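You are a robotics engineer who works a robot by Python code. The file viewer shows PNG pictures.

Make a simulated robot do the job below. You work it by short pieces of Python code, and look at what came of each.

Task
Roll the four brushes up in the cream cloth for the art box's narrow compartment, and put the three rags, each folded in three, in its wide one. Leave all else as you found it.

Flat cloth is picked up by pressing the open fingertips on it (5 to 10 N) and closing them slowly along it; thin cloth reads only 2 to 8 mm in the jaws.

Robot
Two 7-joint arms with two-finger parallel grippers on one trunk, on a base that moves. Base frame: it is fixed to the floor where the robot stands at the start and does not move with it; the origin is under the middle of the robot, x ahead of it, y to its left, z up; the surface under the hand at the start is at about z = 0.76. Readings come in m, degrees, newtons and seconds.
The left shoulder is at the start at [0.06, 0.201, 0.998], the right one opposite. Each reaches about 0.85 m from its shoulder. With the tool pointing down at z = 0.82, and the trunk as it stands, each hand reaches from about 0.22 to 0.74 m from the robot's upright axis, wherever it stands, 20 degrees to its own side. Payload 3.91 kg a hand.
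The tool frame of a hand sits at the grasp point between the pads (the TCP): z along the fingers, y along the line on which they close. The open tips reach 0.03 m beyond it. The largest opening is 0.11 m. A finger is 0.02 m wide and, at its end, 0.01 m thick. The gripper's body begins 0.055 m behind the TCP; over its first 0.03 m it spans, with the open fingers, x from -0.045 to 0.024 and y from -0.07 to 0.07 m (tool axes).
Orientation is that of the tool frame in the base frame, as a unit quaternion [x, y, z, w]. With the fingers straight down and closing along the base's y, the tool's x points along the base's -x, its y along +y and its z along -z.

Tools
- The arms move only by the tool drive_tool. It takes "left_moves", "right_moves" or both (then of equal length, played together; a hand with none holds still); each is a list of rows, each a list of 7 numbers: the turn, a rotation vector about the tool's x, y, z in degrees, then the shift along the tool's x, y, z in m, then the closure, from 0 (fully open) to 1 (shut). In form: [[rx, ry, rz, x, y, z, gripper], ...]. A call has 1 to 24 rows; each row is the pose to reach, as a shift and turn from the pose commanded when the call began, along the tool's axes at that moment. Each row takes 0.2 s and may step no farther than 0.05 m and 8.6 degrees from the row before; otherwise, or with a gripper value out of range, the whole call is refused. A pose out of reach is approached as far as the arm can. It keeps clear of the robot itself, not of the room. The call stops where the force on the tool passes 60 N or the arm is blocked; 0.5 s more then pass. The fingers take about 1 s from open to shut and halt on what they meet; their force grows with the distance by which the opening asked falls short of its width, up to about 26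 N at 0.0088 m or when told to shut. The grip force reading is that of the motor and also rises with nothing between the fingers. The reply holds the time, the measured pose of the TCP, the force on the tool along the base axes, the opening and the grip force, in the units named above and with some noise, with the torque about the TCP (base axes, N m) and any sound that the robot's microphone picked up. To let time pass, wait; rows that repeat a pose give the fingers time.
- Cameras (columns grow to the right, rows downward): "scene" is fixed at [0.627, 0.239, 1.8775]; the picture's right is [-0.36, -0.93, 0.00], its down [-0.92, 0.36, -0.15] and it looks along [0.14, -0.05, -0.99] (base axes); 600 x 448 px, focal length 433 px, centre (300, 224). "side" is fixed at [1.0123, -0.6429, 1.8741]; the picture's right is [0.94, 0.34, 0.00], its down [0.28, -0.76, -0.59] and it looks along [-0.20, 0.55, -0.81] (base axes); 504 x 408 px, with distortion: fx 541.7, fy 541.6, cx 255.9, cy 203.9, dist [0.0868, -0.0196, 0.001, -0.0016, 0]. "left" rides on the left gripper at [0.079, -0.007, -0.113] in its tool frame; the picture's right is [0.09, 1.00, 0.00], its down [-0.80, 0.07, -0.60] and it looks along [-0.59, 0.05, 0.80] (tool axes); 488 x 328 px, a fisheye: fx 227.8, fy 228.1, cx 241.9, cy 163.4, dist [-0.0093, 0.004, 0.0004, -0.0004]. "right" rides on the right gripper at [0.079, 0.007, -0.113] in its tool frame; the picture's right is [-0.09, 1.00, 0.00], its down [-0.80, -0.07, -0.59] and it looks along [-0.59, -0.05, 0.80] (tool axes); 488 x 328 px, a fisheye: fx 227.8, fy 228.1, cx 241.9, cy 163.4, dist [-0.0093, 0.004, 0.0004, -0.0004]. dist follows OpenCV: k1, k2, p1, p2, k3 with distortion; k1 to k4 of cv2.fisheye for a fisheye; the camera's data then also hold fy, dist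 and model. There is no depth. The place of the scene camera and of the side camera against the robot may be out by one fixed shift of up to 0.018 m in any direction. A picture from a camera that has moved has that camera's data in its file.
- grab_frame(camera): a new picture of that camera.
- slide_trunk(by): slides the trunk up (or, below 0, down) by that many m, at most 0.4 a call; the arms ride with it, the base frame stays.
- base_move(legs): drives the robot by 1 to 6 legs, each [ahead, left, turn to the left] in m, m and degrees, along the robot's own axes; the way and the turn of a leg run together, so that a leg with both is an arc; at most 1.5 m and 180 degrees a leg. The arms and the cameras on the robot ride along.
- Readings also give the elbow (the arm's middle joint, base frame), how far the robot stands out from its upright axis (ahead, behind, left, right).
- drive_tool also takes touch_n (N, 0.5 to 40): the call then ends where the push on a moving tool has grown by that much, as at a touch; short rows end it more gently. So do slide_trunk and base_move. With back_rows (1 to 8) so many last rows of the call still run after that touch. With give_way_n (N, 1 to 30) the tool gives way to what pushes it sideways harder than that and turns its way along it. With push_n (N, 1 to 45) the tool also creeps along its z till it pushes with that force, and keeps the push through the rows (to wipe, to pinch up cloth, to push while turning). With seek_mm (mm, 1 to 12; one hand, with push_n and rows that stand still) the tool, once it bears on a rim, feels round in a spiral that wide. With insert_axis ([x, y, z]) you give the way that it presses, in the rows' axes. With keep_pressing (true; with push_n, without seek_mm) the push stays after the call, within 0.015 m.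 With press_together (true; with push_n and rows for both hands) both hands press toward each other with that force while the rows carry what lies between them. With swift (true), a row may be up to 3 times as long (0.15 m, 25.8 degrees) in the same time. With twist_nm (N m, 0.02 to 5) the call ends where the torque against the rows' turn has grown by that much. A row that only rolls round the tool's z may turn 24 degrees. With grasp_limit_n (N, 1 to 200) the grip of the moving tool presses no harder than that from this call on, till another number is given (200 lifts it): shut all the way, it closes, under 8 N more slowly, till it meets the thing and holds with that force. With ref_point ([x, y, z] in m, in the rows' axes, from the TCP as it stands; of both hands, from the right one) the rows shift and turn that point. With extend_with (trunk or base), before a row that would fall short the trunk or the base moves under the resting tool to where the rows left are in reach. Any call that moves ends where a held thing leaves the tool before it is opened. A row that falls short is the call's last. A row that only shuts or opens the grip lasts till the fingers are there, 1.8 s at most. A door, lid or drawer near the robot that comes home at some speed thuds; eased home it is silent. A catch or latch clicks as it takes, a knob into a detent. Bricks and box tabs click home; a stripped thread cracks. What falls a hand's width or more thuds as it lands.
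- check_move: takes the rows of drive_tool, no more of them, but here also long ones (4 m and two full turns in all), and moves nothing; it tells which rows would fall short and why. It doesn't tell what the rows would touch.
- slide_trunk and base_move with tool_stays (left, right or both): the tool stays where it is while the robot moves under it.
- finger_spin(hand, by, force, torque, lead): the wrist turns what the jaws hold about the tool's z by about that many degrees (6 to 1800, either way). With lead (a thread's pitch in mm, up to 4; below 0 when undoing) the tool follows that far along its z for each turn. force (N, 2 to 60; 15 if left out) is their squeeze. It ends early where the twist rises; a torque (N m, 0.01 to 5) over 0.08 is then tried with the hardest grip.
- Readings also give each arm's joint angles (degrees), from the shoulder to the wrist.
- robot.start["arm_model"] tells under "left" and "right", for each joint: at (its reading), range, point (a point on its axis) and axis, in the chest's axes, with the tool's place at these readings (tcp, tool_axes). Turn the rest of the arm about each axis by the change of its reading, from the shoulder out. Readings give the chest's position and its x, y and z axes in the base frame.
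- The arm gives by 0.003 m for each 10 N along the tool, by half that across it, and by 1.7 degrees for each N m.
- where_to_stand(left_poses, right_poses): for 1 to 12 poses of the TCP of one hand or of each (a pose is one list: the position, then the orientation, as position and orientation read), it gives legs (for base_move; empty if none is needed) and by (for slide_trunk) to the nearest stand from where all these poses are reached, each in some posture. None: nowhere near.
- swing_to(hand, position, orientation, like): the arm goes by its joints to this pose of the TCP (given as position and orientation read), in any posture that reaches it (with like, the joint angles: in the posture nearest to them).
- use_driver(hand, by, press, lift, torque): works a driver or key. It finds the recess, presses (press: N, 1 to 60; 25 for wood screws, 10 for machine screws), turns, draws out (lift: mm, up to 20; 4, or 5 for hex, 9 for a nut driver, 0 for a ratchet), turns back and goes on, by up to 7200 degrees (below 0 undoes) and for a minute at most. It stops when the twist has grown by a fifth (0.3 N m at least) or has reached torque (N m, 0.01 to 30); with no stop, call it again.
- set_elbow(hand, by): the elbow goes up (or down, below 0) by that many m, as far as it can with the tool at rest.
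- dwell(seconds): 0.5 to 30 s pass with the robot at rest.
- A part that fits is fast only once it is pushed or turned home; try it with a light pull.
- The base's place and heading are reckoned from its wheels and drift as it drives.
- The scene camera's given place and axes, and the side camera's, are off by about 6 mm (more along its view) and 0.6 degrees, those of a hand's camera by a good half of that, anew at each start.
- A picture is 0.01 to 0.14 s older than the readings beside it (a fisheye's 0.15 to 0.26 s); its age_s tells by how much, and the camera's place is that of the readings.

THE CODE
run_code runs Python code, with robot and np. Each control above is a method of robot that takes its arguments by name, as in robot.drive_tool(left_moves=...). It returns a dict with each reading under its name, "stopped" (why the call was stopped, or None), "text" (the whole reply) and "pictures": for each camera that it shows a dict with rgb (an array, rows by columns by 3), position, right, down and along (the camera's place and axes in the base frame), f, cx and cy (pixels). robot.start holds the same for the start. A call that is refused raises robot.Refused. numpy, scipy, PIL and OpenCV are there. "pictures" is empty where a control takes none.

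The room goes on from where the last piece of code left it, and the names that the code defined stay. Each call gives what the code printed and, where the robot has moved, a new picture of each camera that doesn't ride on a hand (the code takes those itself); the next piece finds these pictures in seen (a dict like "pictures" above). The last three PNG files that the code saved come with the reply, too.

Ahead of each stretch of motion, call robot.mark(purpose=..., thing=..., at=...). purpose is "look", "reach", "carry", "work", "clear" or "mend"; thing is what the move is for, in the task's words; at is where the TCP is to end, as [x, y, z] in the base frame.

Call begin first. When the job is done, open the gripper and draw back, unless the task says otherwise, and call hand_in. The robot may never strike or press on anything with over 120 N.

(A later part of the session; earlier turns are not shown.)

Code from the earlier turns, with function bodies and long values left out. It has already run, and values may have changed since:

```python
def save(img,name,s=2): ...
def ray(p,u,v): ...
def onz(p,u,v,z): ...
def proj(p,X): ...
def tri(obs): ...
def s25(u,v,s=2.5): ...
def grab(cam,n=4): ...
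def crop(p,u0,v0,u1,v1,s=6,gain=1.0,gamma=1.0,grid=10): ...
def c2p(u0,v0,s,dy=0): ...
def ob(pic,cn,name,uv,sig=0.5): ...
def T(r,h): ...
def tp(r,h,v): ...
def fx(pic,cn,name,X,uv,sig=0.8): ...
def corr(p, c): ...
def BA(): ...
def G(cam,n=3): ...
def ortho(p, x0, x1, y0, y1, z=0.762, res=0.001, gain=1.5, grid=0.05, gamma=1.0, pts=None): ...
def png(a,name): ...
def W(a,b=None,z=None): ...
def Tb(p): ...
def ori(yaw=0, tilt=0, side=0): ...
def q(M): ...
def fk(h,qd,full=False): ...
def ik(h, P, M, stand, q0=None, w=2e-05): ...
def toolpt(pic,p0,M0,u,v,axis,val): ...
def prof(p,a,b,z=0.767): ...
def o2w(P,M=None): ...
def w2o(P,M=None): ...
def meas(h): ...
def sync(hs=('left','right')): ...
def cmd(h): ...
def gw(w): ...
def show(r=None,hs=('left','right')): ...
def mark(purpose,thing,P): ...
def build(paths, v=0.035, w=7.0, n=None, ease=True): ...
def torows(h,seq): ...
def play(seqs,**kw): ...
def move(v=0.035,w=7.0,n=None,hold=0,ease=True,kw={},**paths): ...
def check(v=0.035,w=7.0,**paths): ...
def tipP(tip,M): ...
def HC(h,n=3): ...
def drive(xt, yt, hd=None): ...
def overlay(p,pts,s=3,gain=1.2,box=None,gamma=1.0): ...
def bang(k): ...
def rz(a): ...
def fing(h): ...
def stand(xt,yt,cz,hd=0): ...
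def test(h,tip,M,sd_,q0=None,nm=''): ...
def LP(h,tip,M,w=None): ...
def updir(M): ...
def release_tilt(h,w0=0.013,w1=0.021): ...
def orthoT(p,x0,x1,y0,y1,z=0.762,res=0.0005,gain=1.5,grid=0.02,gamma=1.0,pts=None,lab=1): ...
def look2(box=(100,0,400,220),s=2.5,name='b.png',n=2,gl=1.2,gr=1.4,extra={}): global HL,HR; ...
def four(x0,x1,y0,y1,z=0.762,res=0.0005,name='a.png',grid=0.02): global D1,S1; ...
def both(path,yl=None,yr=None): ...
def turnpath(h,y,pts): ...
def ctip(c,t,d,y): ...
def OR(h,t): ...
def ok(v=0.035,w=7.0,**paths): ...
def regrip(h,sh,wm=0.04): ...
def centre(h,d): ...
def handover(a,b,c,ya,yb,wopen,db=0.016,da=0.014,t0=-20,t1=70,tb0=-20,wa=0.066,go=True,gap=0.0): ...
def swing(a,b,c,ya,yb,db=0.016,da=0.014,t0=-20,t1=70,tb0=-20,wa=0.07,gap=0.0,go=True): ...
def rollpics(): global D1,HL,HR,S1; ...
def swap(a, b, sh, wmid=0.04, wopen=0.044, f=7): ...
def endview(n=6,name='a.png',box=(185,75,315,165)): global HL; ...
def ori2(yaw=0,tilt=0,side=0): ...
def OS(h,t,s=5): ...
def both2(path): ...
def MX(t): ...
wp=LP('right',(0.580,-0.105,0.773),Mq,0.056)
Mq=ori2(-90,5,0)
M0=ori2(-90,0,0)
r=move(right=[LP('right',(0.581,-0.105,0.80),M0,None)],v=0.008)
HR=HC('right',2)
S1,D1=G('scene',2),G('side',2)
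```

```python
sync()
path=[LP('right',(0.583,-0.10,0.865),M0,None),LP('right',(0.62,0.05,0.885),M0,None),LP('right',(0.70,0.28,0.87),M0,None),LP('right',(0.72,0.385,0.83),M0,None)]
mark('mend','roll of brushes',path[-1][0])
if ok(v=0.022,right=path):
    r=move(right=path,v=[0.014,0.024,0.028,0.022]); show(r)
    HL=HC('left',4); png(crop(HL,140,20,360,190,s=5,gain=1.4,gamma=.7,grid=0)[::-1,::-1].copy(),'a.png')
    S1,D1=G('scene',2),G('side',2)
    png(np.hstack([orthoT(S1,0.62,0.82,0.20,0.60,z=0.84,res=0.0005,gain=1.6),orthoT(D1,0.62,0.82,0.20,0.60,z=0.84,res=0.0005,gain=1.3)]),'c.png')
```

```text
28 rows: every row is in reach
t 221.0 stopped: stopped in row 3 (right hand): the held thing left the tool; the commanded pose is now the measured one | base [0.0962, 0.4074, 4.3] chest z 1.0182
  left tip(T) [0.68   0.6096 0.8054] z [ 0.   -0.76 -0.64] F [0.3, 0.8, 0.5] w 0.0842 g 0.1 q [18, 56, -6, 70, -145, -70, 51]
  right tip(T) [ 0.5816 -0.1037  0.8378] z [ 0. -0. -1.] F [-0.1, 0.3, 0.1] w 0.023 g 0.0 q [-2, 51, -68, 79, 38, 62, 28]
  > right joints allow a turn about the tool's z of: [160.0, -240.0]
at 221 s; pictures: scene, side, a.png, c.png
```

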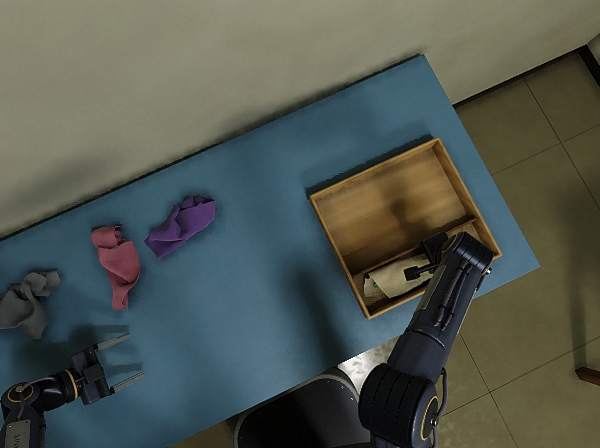

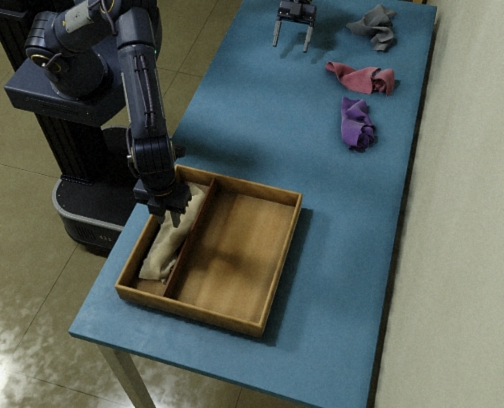

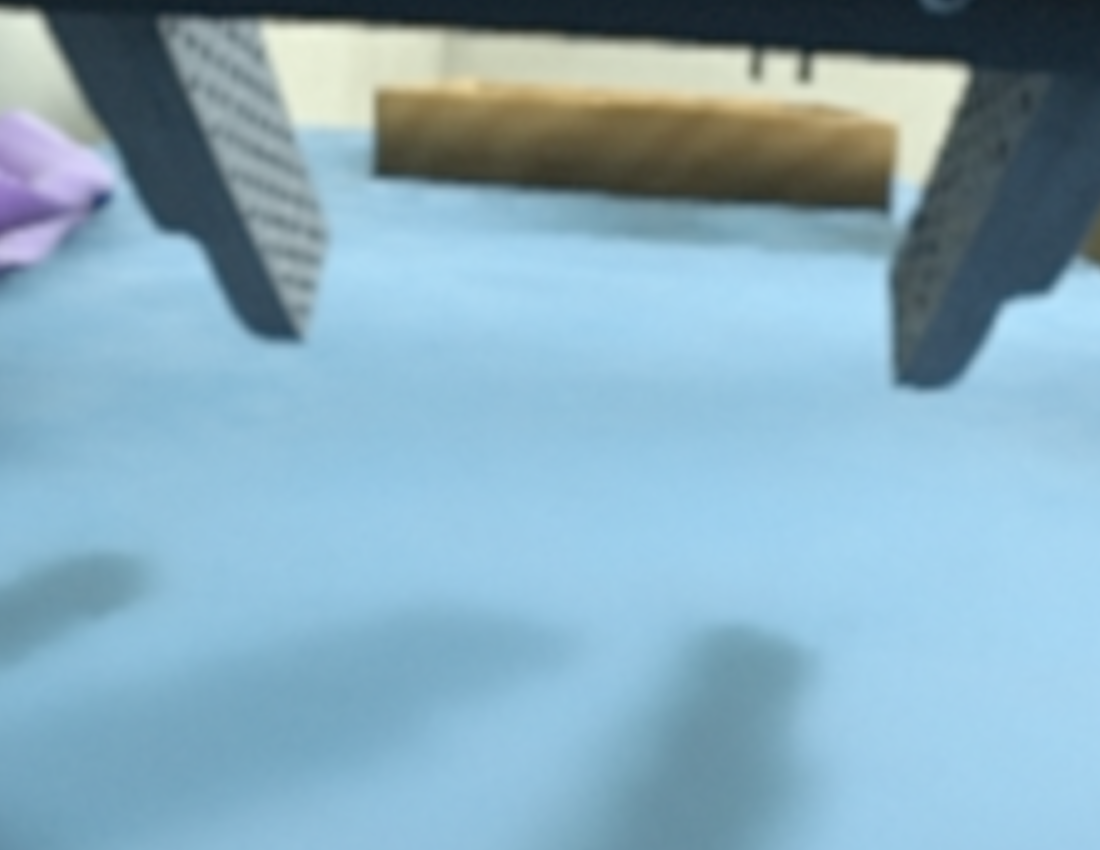

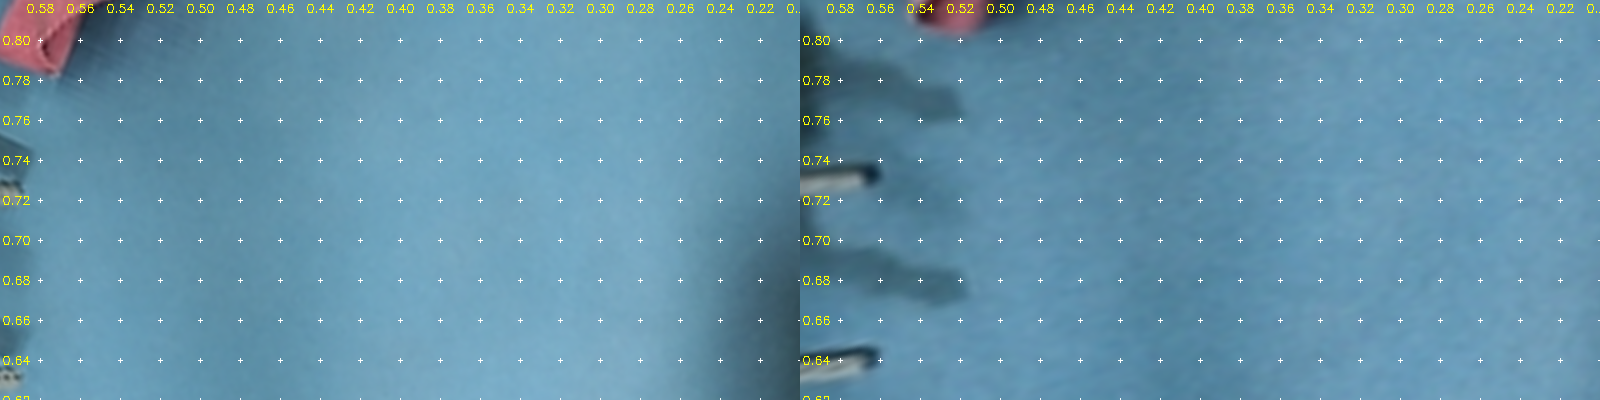

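```python
sync()
HR=HC('right',3); png(overlay(HR,fing('right'),box=(0,0,488,328),s=2.4,gain=1.5),'b.png')
S1,D1=G('scene',4),G('side',4)
png(np.vstack([orthoT(S1,0.51,0.66,-0.30,0.10,z=0.78,res=0.0003,gain=1.8),orthoT(D1,0.51,0.66,-0.30,0.10,z=0.78,res=0.0003,gain=1.5)]),'c.png')
```

```text
at 221 s; pictures: b.png, c.png
```

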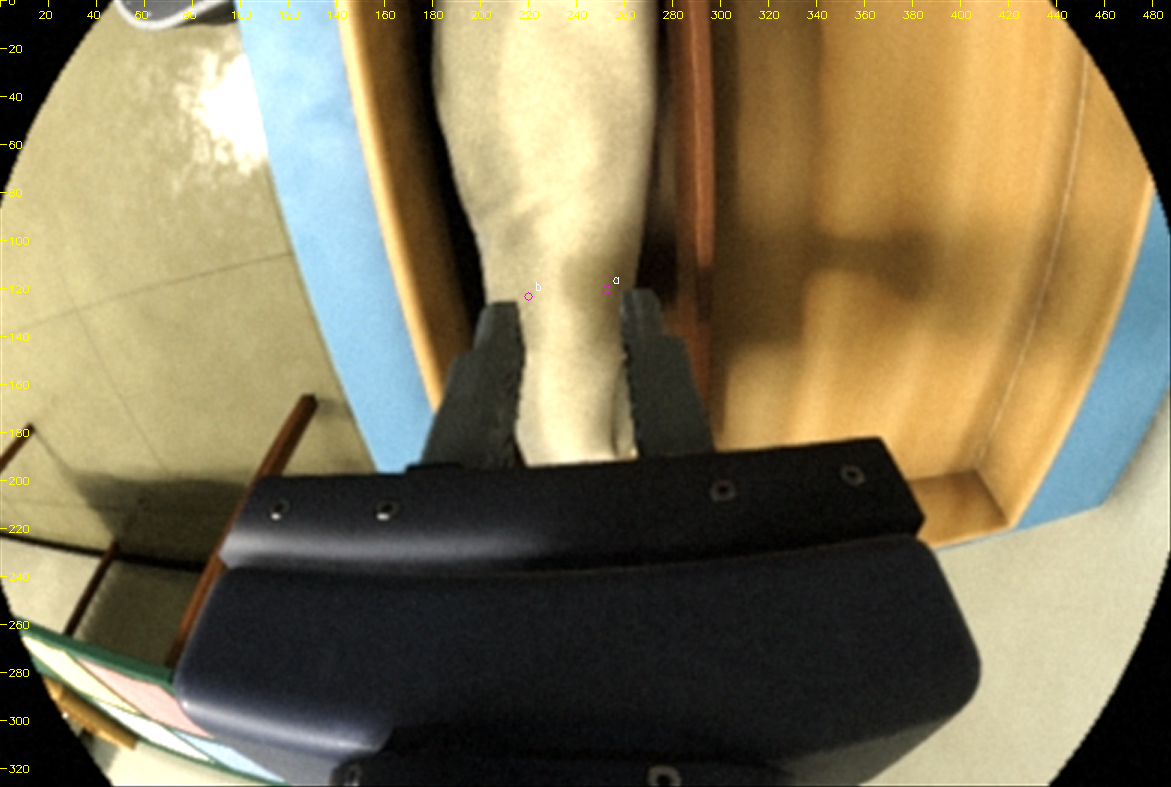

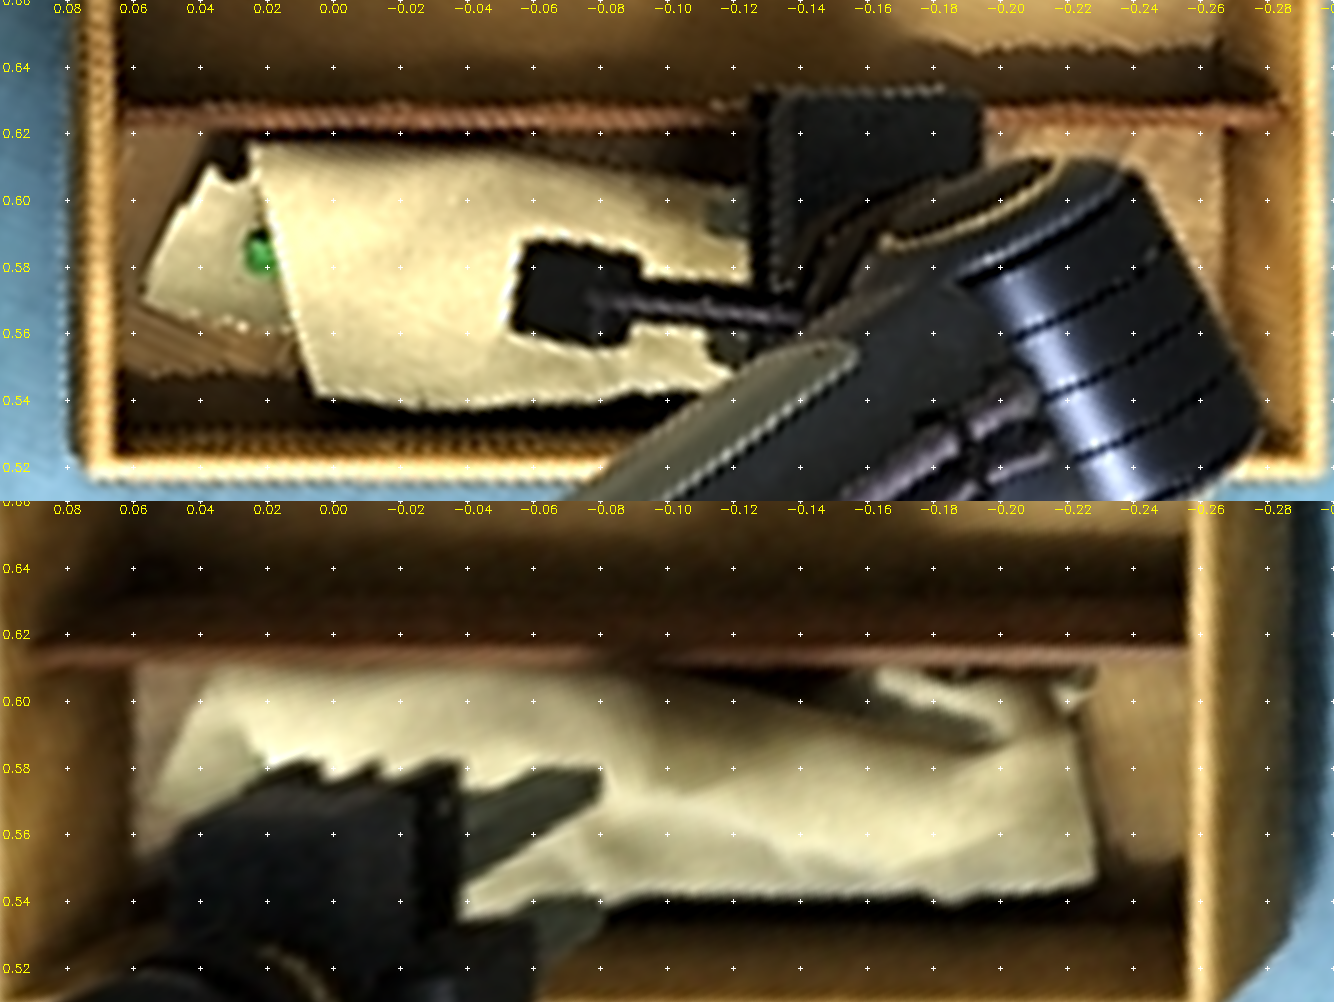

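```python
import time
sync()
Mq=ori2(-90,2,0)
wp=LP('right',(0.580,-0.088,0.768),Mq,0.056)
mark('mend','roll of brushes',wp[0])
r=move(right=[LP('right',(0.580,-0.088,0.805),Mq,0.056)],v=0.012,hold=1,kw=dict(grasp_limit_n=200))
r=move(right=[wp],v=0.008,kw=dict(touch_n=6)); show(r,('right',))
HR=HC('right',2); png(overlay(HR,fing('right'),box=(100,0,400,220),s=3.5,gain=1.5),'b.png')
```

```text
t 224.6 stopped: stopped in row 5 (right hand): the force on the tool changed by as much as was asked; the commanded pose now lies on the row's line, as far along as the tool got | base [0.0962, 0.4074, 4.3] chest z 1.0182
  right tip(T) [ 0.5795 -0.0881  0.7806] z [ 0.03  0.   -1.  ] F [-0.7, 0.1, 2.2] w 0.0556 g 0.3 q [0, 54, -62, 84, 42, 52, 26]
  > right joints allow a turn about the tool's z of: [160.0, -260.0]
at 225 s; pictures: scene, side, b.png
```

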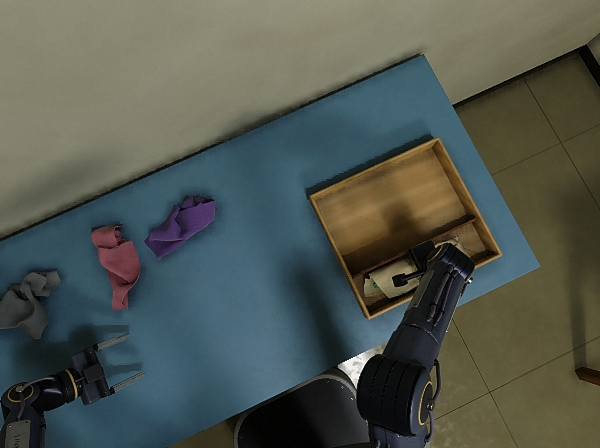

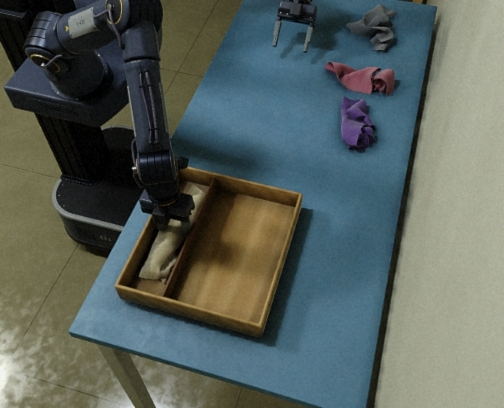

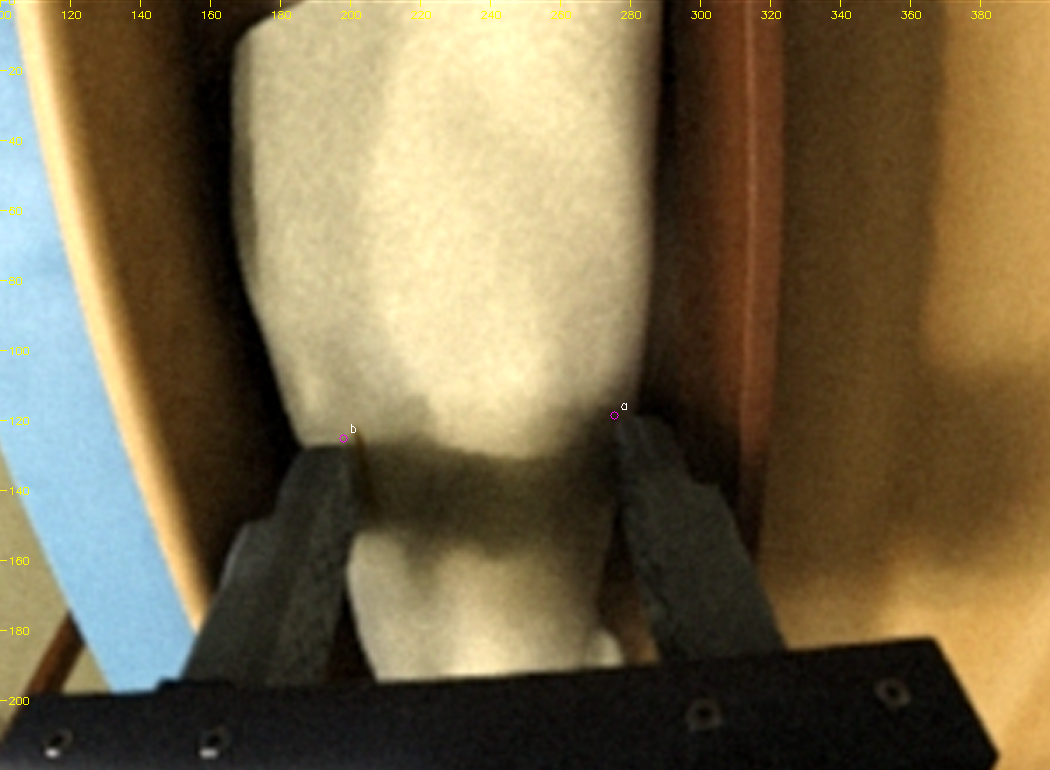

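```python
sync()
r=move(right=[LP('right',(0.5795,-0.088,0.7797),Mq,0.056),LP('right',(0.5855,-0.088,0.7797),Mq,0.044)],n=5,hold=2); show(r,('right',))
Mq=ori2(-90,0,0)
r=move(right=[LP('right',(0.5855,-0.088,0.791),Mq,0.044),LP('right',(0.5795,-0.088,0.791),Mq,0.057)],n=4,hold=2)
r=move(right=[LP('right',(0.5795,-0.088,0.768),Mq,0.057)],v=0.008,kw=dict(touch_n=7)); show(r,('right',))
HR=HC('right',2); png(overlay(HR,fing('right'),box=(100,0,400,220),s=3.5,gain=1.5),'b.png')
```

```text
t 226.1 stopped: None | base [0.0962, 0.4074, 4.3] chest z 1.0183
  right tip(T) [ 0.5849 -0.0877  0.7807] z [ 0.03  0.   -1.  ] F [-2.0, -0.1, 4.5] w 0.0424 g 0.8 q [0, 54, -62, 83, 42, 52, 26]
  > right joints allow a turn about the tool's z of: [160.0, -260.0]
t 228.8 stopped: None | base [0.0962, 0.4074, 4.3] chest z 1.0183
  right tip(T) [ 0.5799 -0.0875  0.769 ] z [ 0.  0. -1.] F [0.2, -0.1, 3.1] w 0.057 g 0.1 q [1, 56, -61, 83, 41, 52, 26]
  > right joints allow a turn about the tool's z of: [160.0, -260.0]
at 229 s; pictures: scene, side, b.png
```

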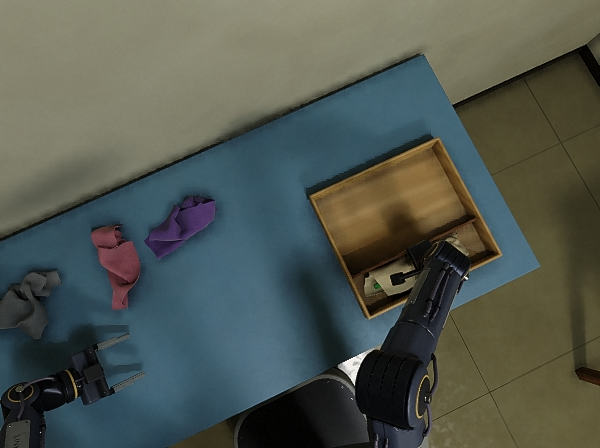

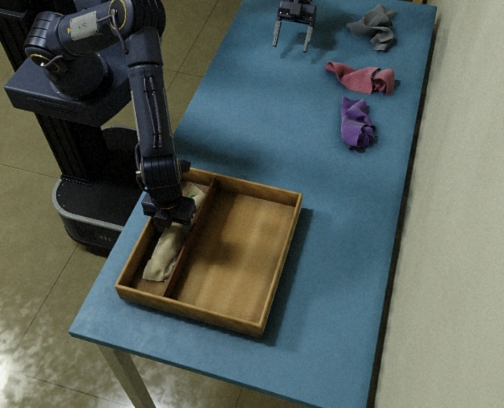

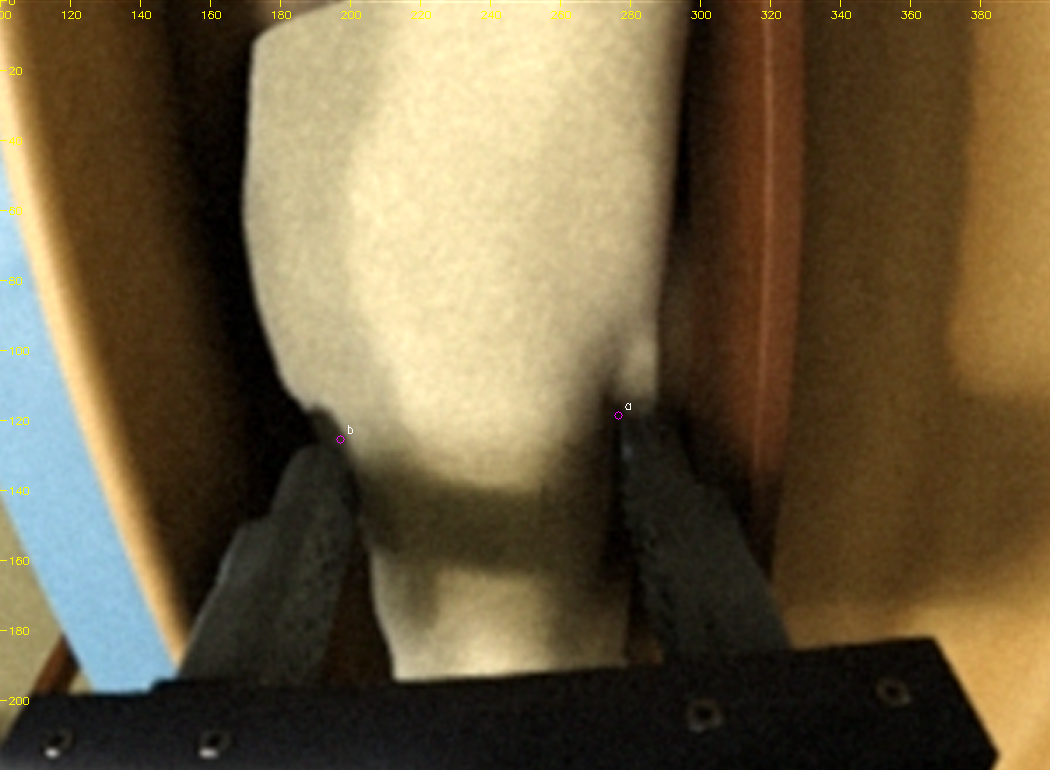

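```python
sync()
r=move(right=[LP('right',(0.580,-0.088,0.7685),M0,0.0)],n=10,hold=5,ease=False,kw=dict(grasp_limit_n=200)); show(r,('right',))
HR=HC('right',2); png(overlay(HR,fing('right'),box=(100,0,400,220),s=3.5,gain=1.5),'b.png')
S1,D1=G('scene',3),G('side',3)
png(np.vstack([orthoT(S1,0.51,0.66,-0.30,0.10,z=0.78,res=0.0004,gain=1.8),orthoT(D1,0.51,0.66,-0.30,0.10,z=0.78,res=0.0004,gain=1.5)]),'c.png')
```

```text
t 234.7 stopped: None | base [0.0962, 0.4074, 4.3] chest z 1.0183
  right tip(T) [ 0.5801 -0.088   0.7697] z [ 0. -0. -1.] F [-0.7, -0.3, 7.4] w 0.0294 g 25.7 q [1, 56, -61, 83, 41, 52, 27]
  > right joints allow a turn about the tool's z of: [160.0, -260.0]
at 235 s; pictures: scene, side, b.png, c.png
```

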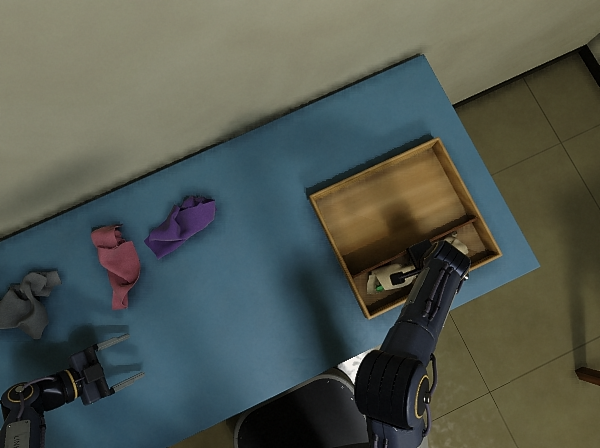

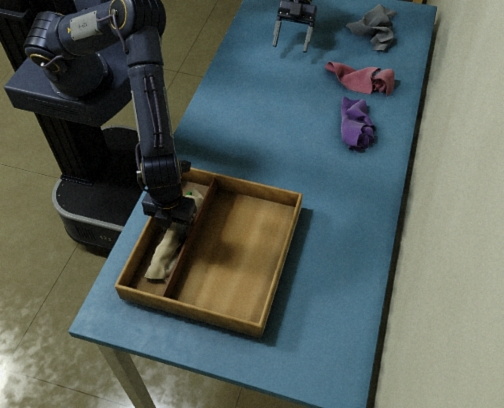

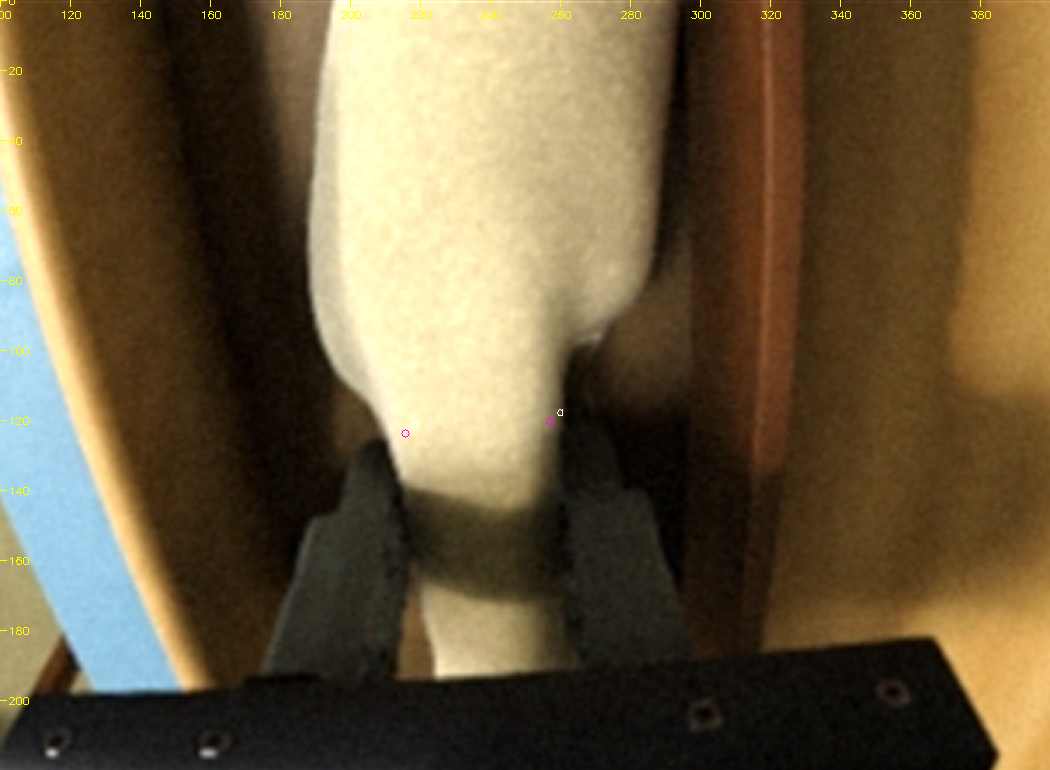

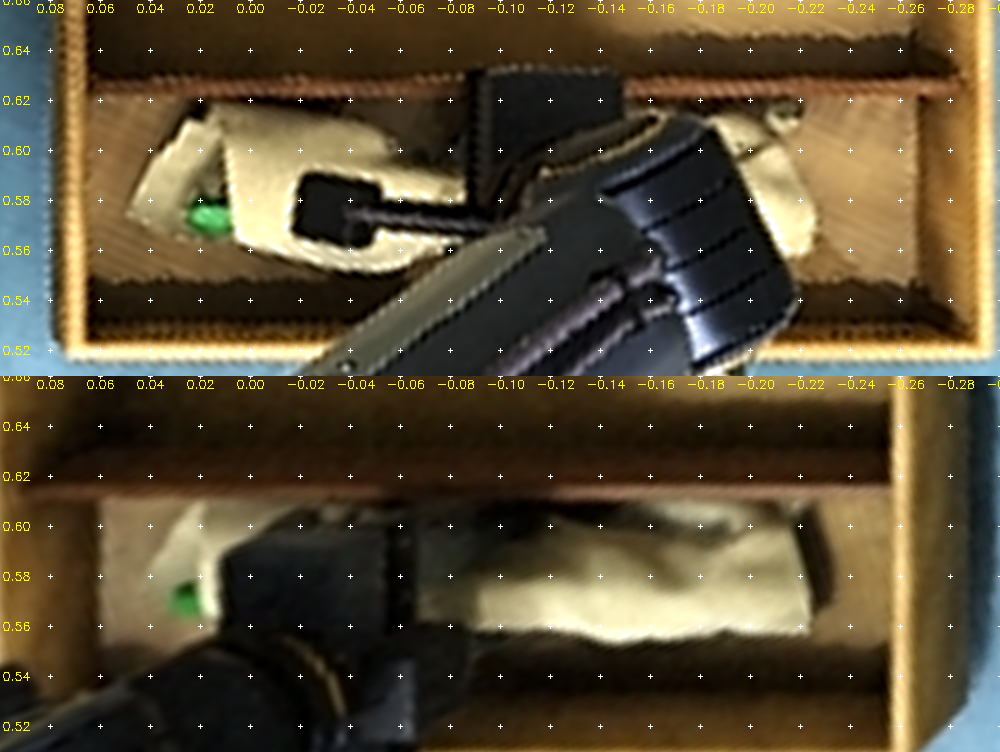

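```python
sync()
path=[LP('right',(0.581,-0.088,0.80),M0,None),LP('right',(0.583,-0.085,0.85),M0,None)]
r=move(right=path,v=[0.008,0.012]); show(r,('right',))
if not r['stopped'] and r['right_width']>0.012:
    path=[LP('right',(0.62,0.06,0.865),M0,None),LP('right',(0.69,0.25,0.855),M0,None),LP('right',(0.72,0.405,0.82),M0,None)]
    mark('mend','roll of brushes',path[-1][0])
    if ok(v=0.022,right=path):
        r=move(right=path,v=[0.022,0.026,0.022]); show(r)
HL=HC('left',4); png(crop(HL,140,20,360,190,s=5,gain=1.4,gamma=.7,grid=0)[::-1,::-1].copy(),'a.png')
S1,D1=G('scene',2),G('side',2)
png(np.hstack([orthoT(S1,0.62,0.82,0.20,0.60,z=0.83,res=0.0005,gain=1.6),orthoT(D1,0.62,0.82,0.20,0.60,z=0.83,res=0.0005,gain=1.3)]),'c.png')
```

```text
t 237.3 stopped: None | base [0.0962, 0.4074, 4.3] chest z 1.0187
  right tip(T) [ 0.5829 -0.0859  0.8482] z [-0.01  0.   -1.  ] F [-0.2, 0.1, 0.0] w 0.0286 g 23.1 q [-6, 50, -68, 81, 36, 62, 31]
  > right joints allow a turn about the tool's z of: [160.0, -240.0]
25 rows: every row is in reach
t 243.0 stopped: None | base [0.0962, 0.4074, 4.3] chest z 1.0183
  left tip(T) [0.6802 0.6105 0.8051] z [ 0.   -0.77 -0.64] F [0.3, 0.7, -0.1] w 0.0842 g 0.0 q [18, 56, -6, 70, -145, -70, 51]
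  right tip(T) [0.7196 0.4046 0.8187] z [-0.    0.01 -1.  ] F [-0.1, 0.2, -0.5] w 0.0284 g 23.4 q [-44, 80, -61, 57, 44, 72, 91]
  > right joints allow a turn about the tool's z of: [90.0, -300.0]
at 243 s; pictures: scene, side, a.png, c.png
```

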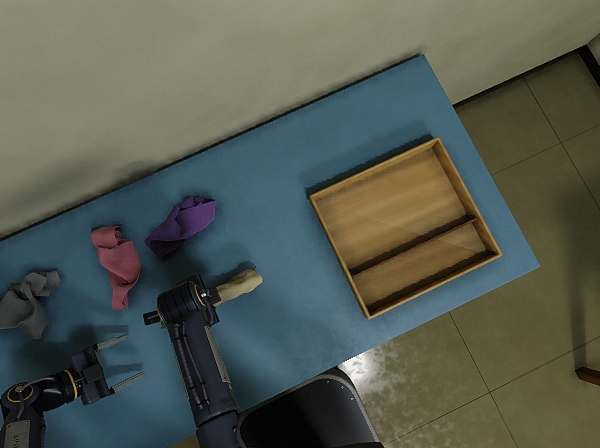

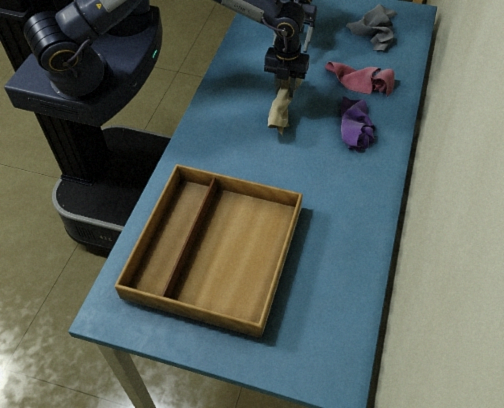

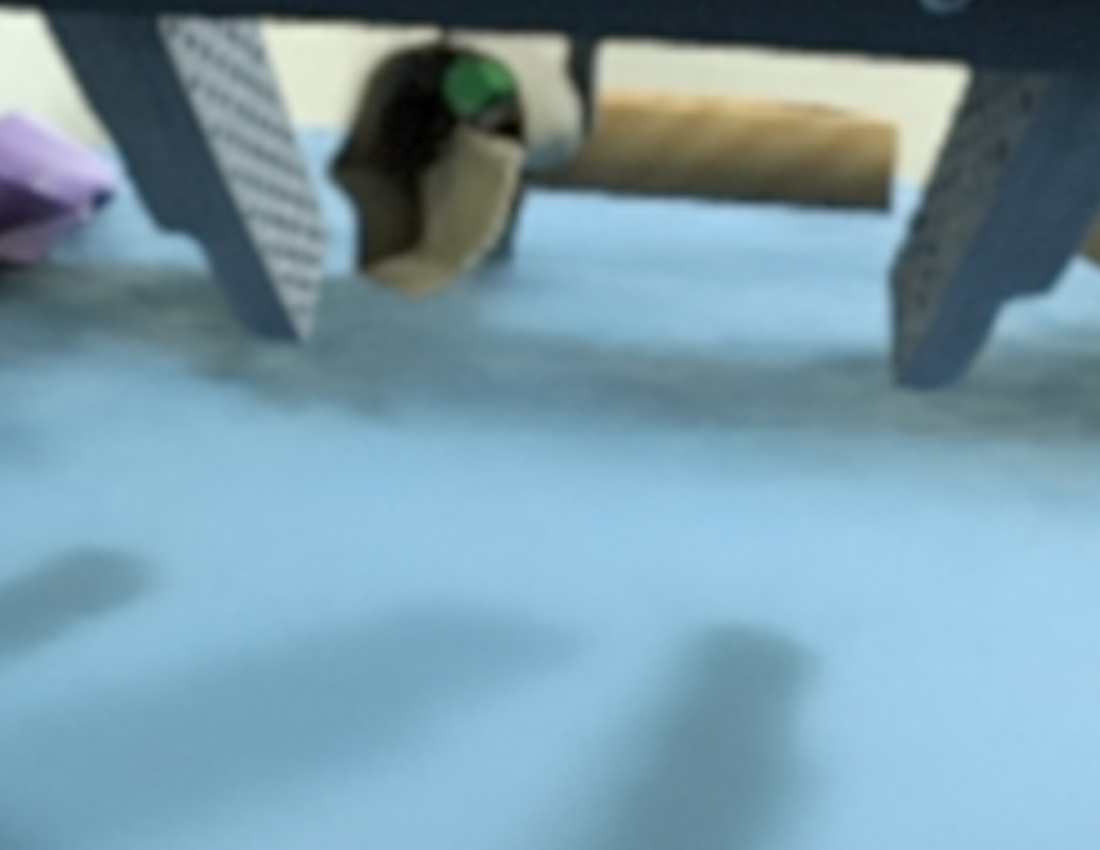

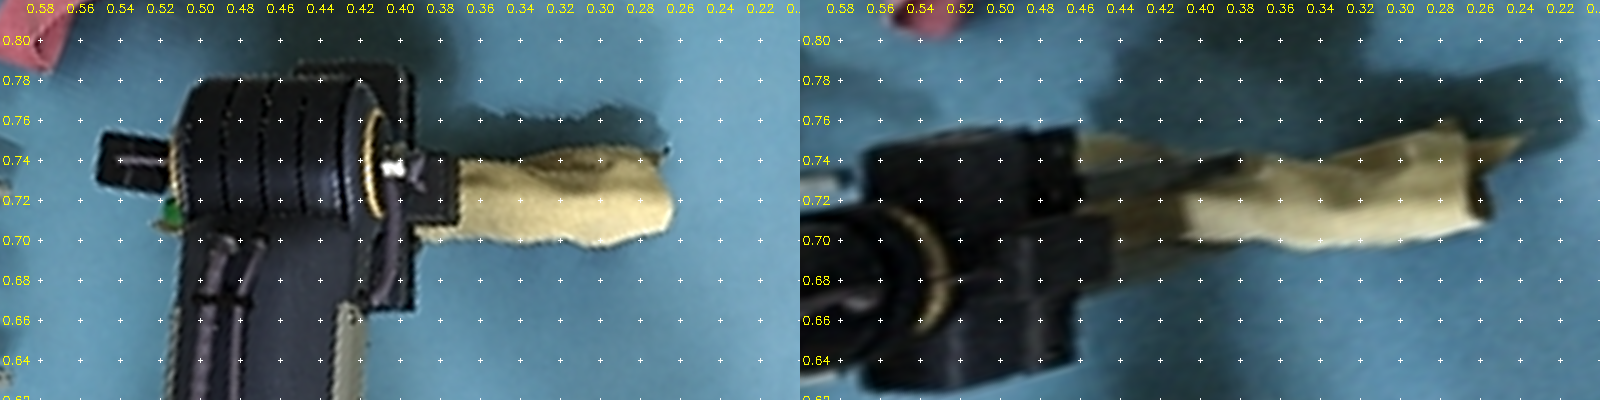

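```python
sync()
path=[LP('right',(0.722,0.405,0.797),M0,None),LP('right',(0.703,0.405,0.777),M0,None),LP('right',(0.680,0.405,0.7655),M0,None)]
mark('mend','roll of brushes',path[-1][0])
r=move(right=path,v=0.009); show(r,('right',))
r=move(right=[LP('right',(0.680,0.405,0.767),M0,0.06)],n=3,hold=2)
# draw up and to the right, turning toward the pose for pinching the cloth's edge
r=move(right=[LP('right',(0.680,0.405,0.81),M0,0.06),LP('right',(0.70,0.34,0.88),ori2(-45,0,0),0.04)],v=0.025,w=8); show(r,('right',))
HL,HR=HC('left',4),HC('right',3); png(crop(HL,140,40,360,190,s=5,gain=1.4,gamma=.7,grid=0)[::-1,::-1].copy(),'b.png')
four(0.62,0.80,0.22,0.60,z=0.768)
```

```text
t 245.5 stopped: None | base [0.0962, 0.4074, 4.3] chest z 1.0178
  right tip(T) [0.6805 0.4048 0.7665] z [ 0. -0. -1.] F [0.2, 0.5, 1.6] w 0.0284 g 23.1 q [-49, 82, -59, 70, 48, 61, 86]
  > right joints allow a turn about the tool's z of: [90.0, -310.0]
t 254.7 stopped: None | base [0.0962, 0.4074, 4.3] chest z 1.019
  right tip(T) [0.6999 0.3402 0.88  ] z [ 0. -0. -1.] F [-0.2, 0.4, -0.1] w 0.0413 g 0.1 q [-44, 66, -57, 68, 32, 70, 42]
  > right joints allow a turn about the tool's z of: [140.0, -250.0]
at 255 s; pictures: scene, side, b.png, a.png
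```

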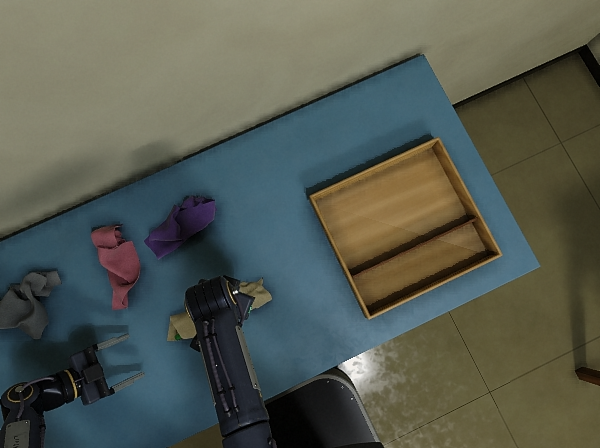

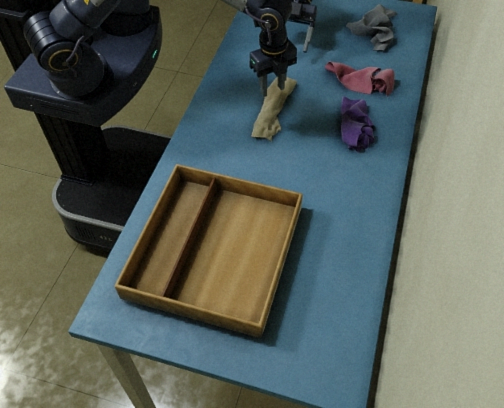

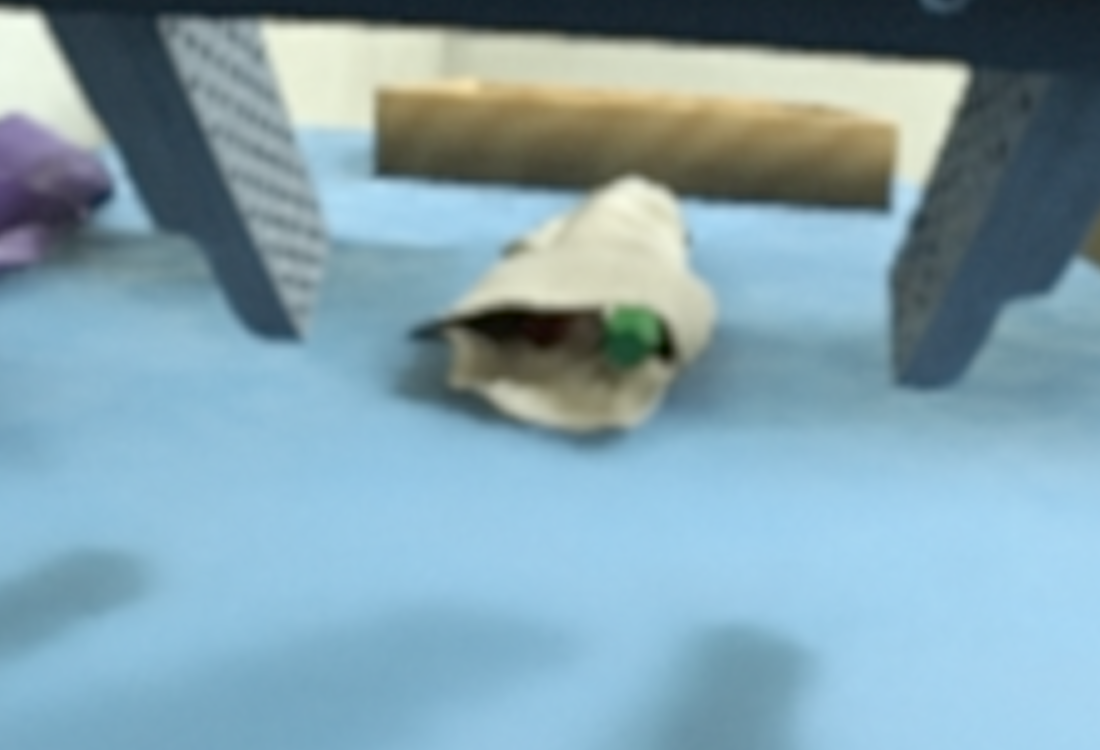

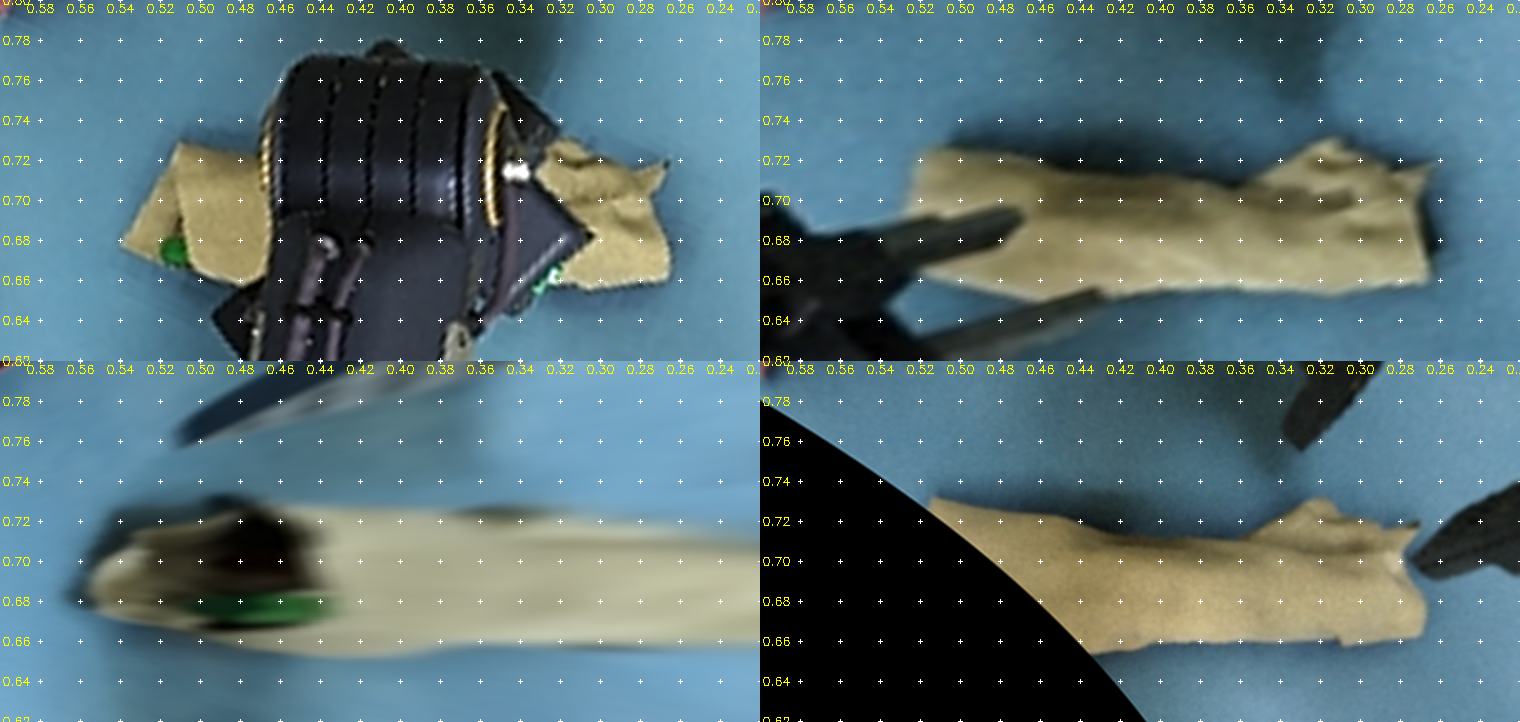

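```python
HR=HC('right',5); HL=HC('left',8)
png(crop(HR,40,0,340,200,s=4.5,gain=1.3,gamma=0.9,grid=20),'a.png')
png(crop(HL,205,95,295,165,s=12,gain=1.6,gamma=.55,grid=0)[::-1,::-1].copy(),'b.png')
D1=G('side',8); png(crop(D1,235,65,315,150,s=11,gain=1.5,grid=0),'c.png')
```

```text
at 255 s; pictures: a.png, b.png, c.png
```

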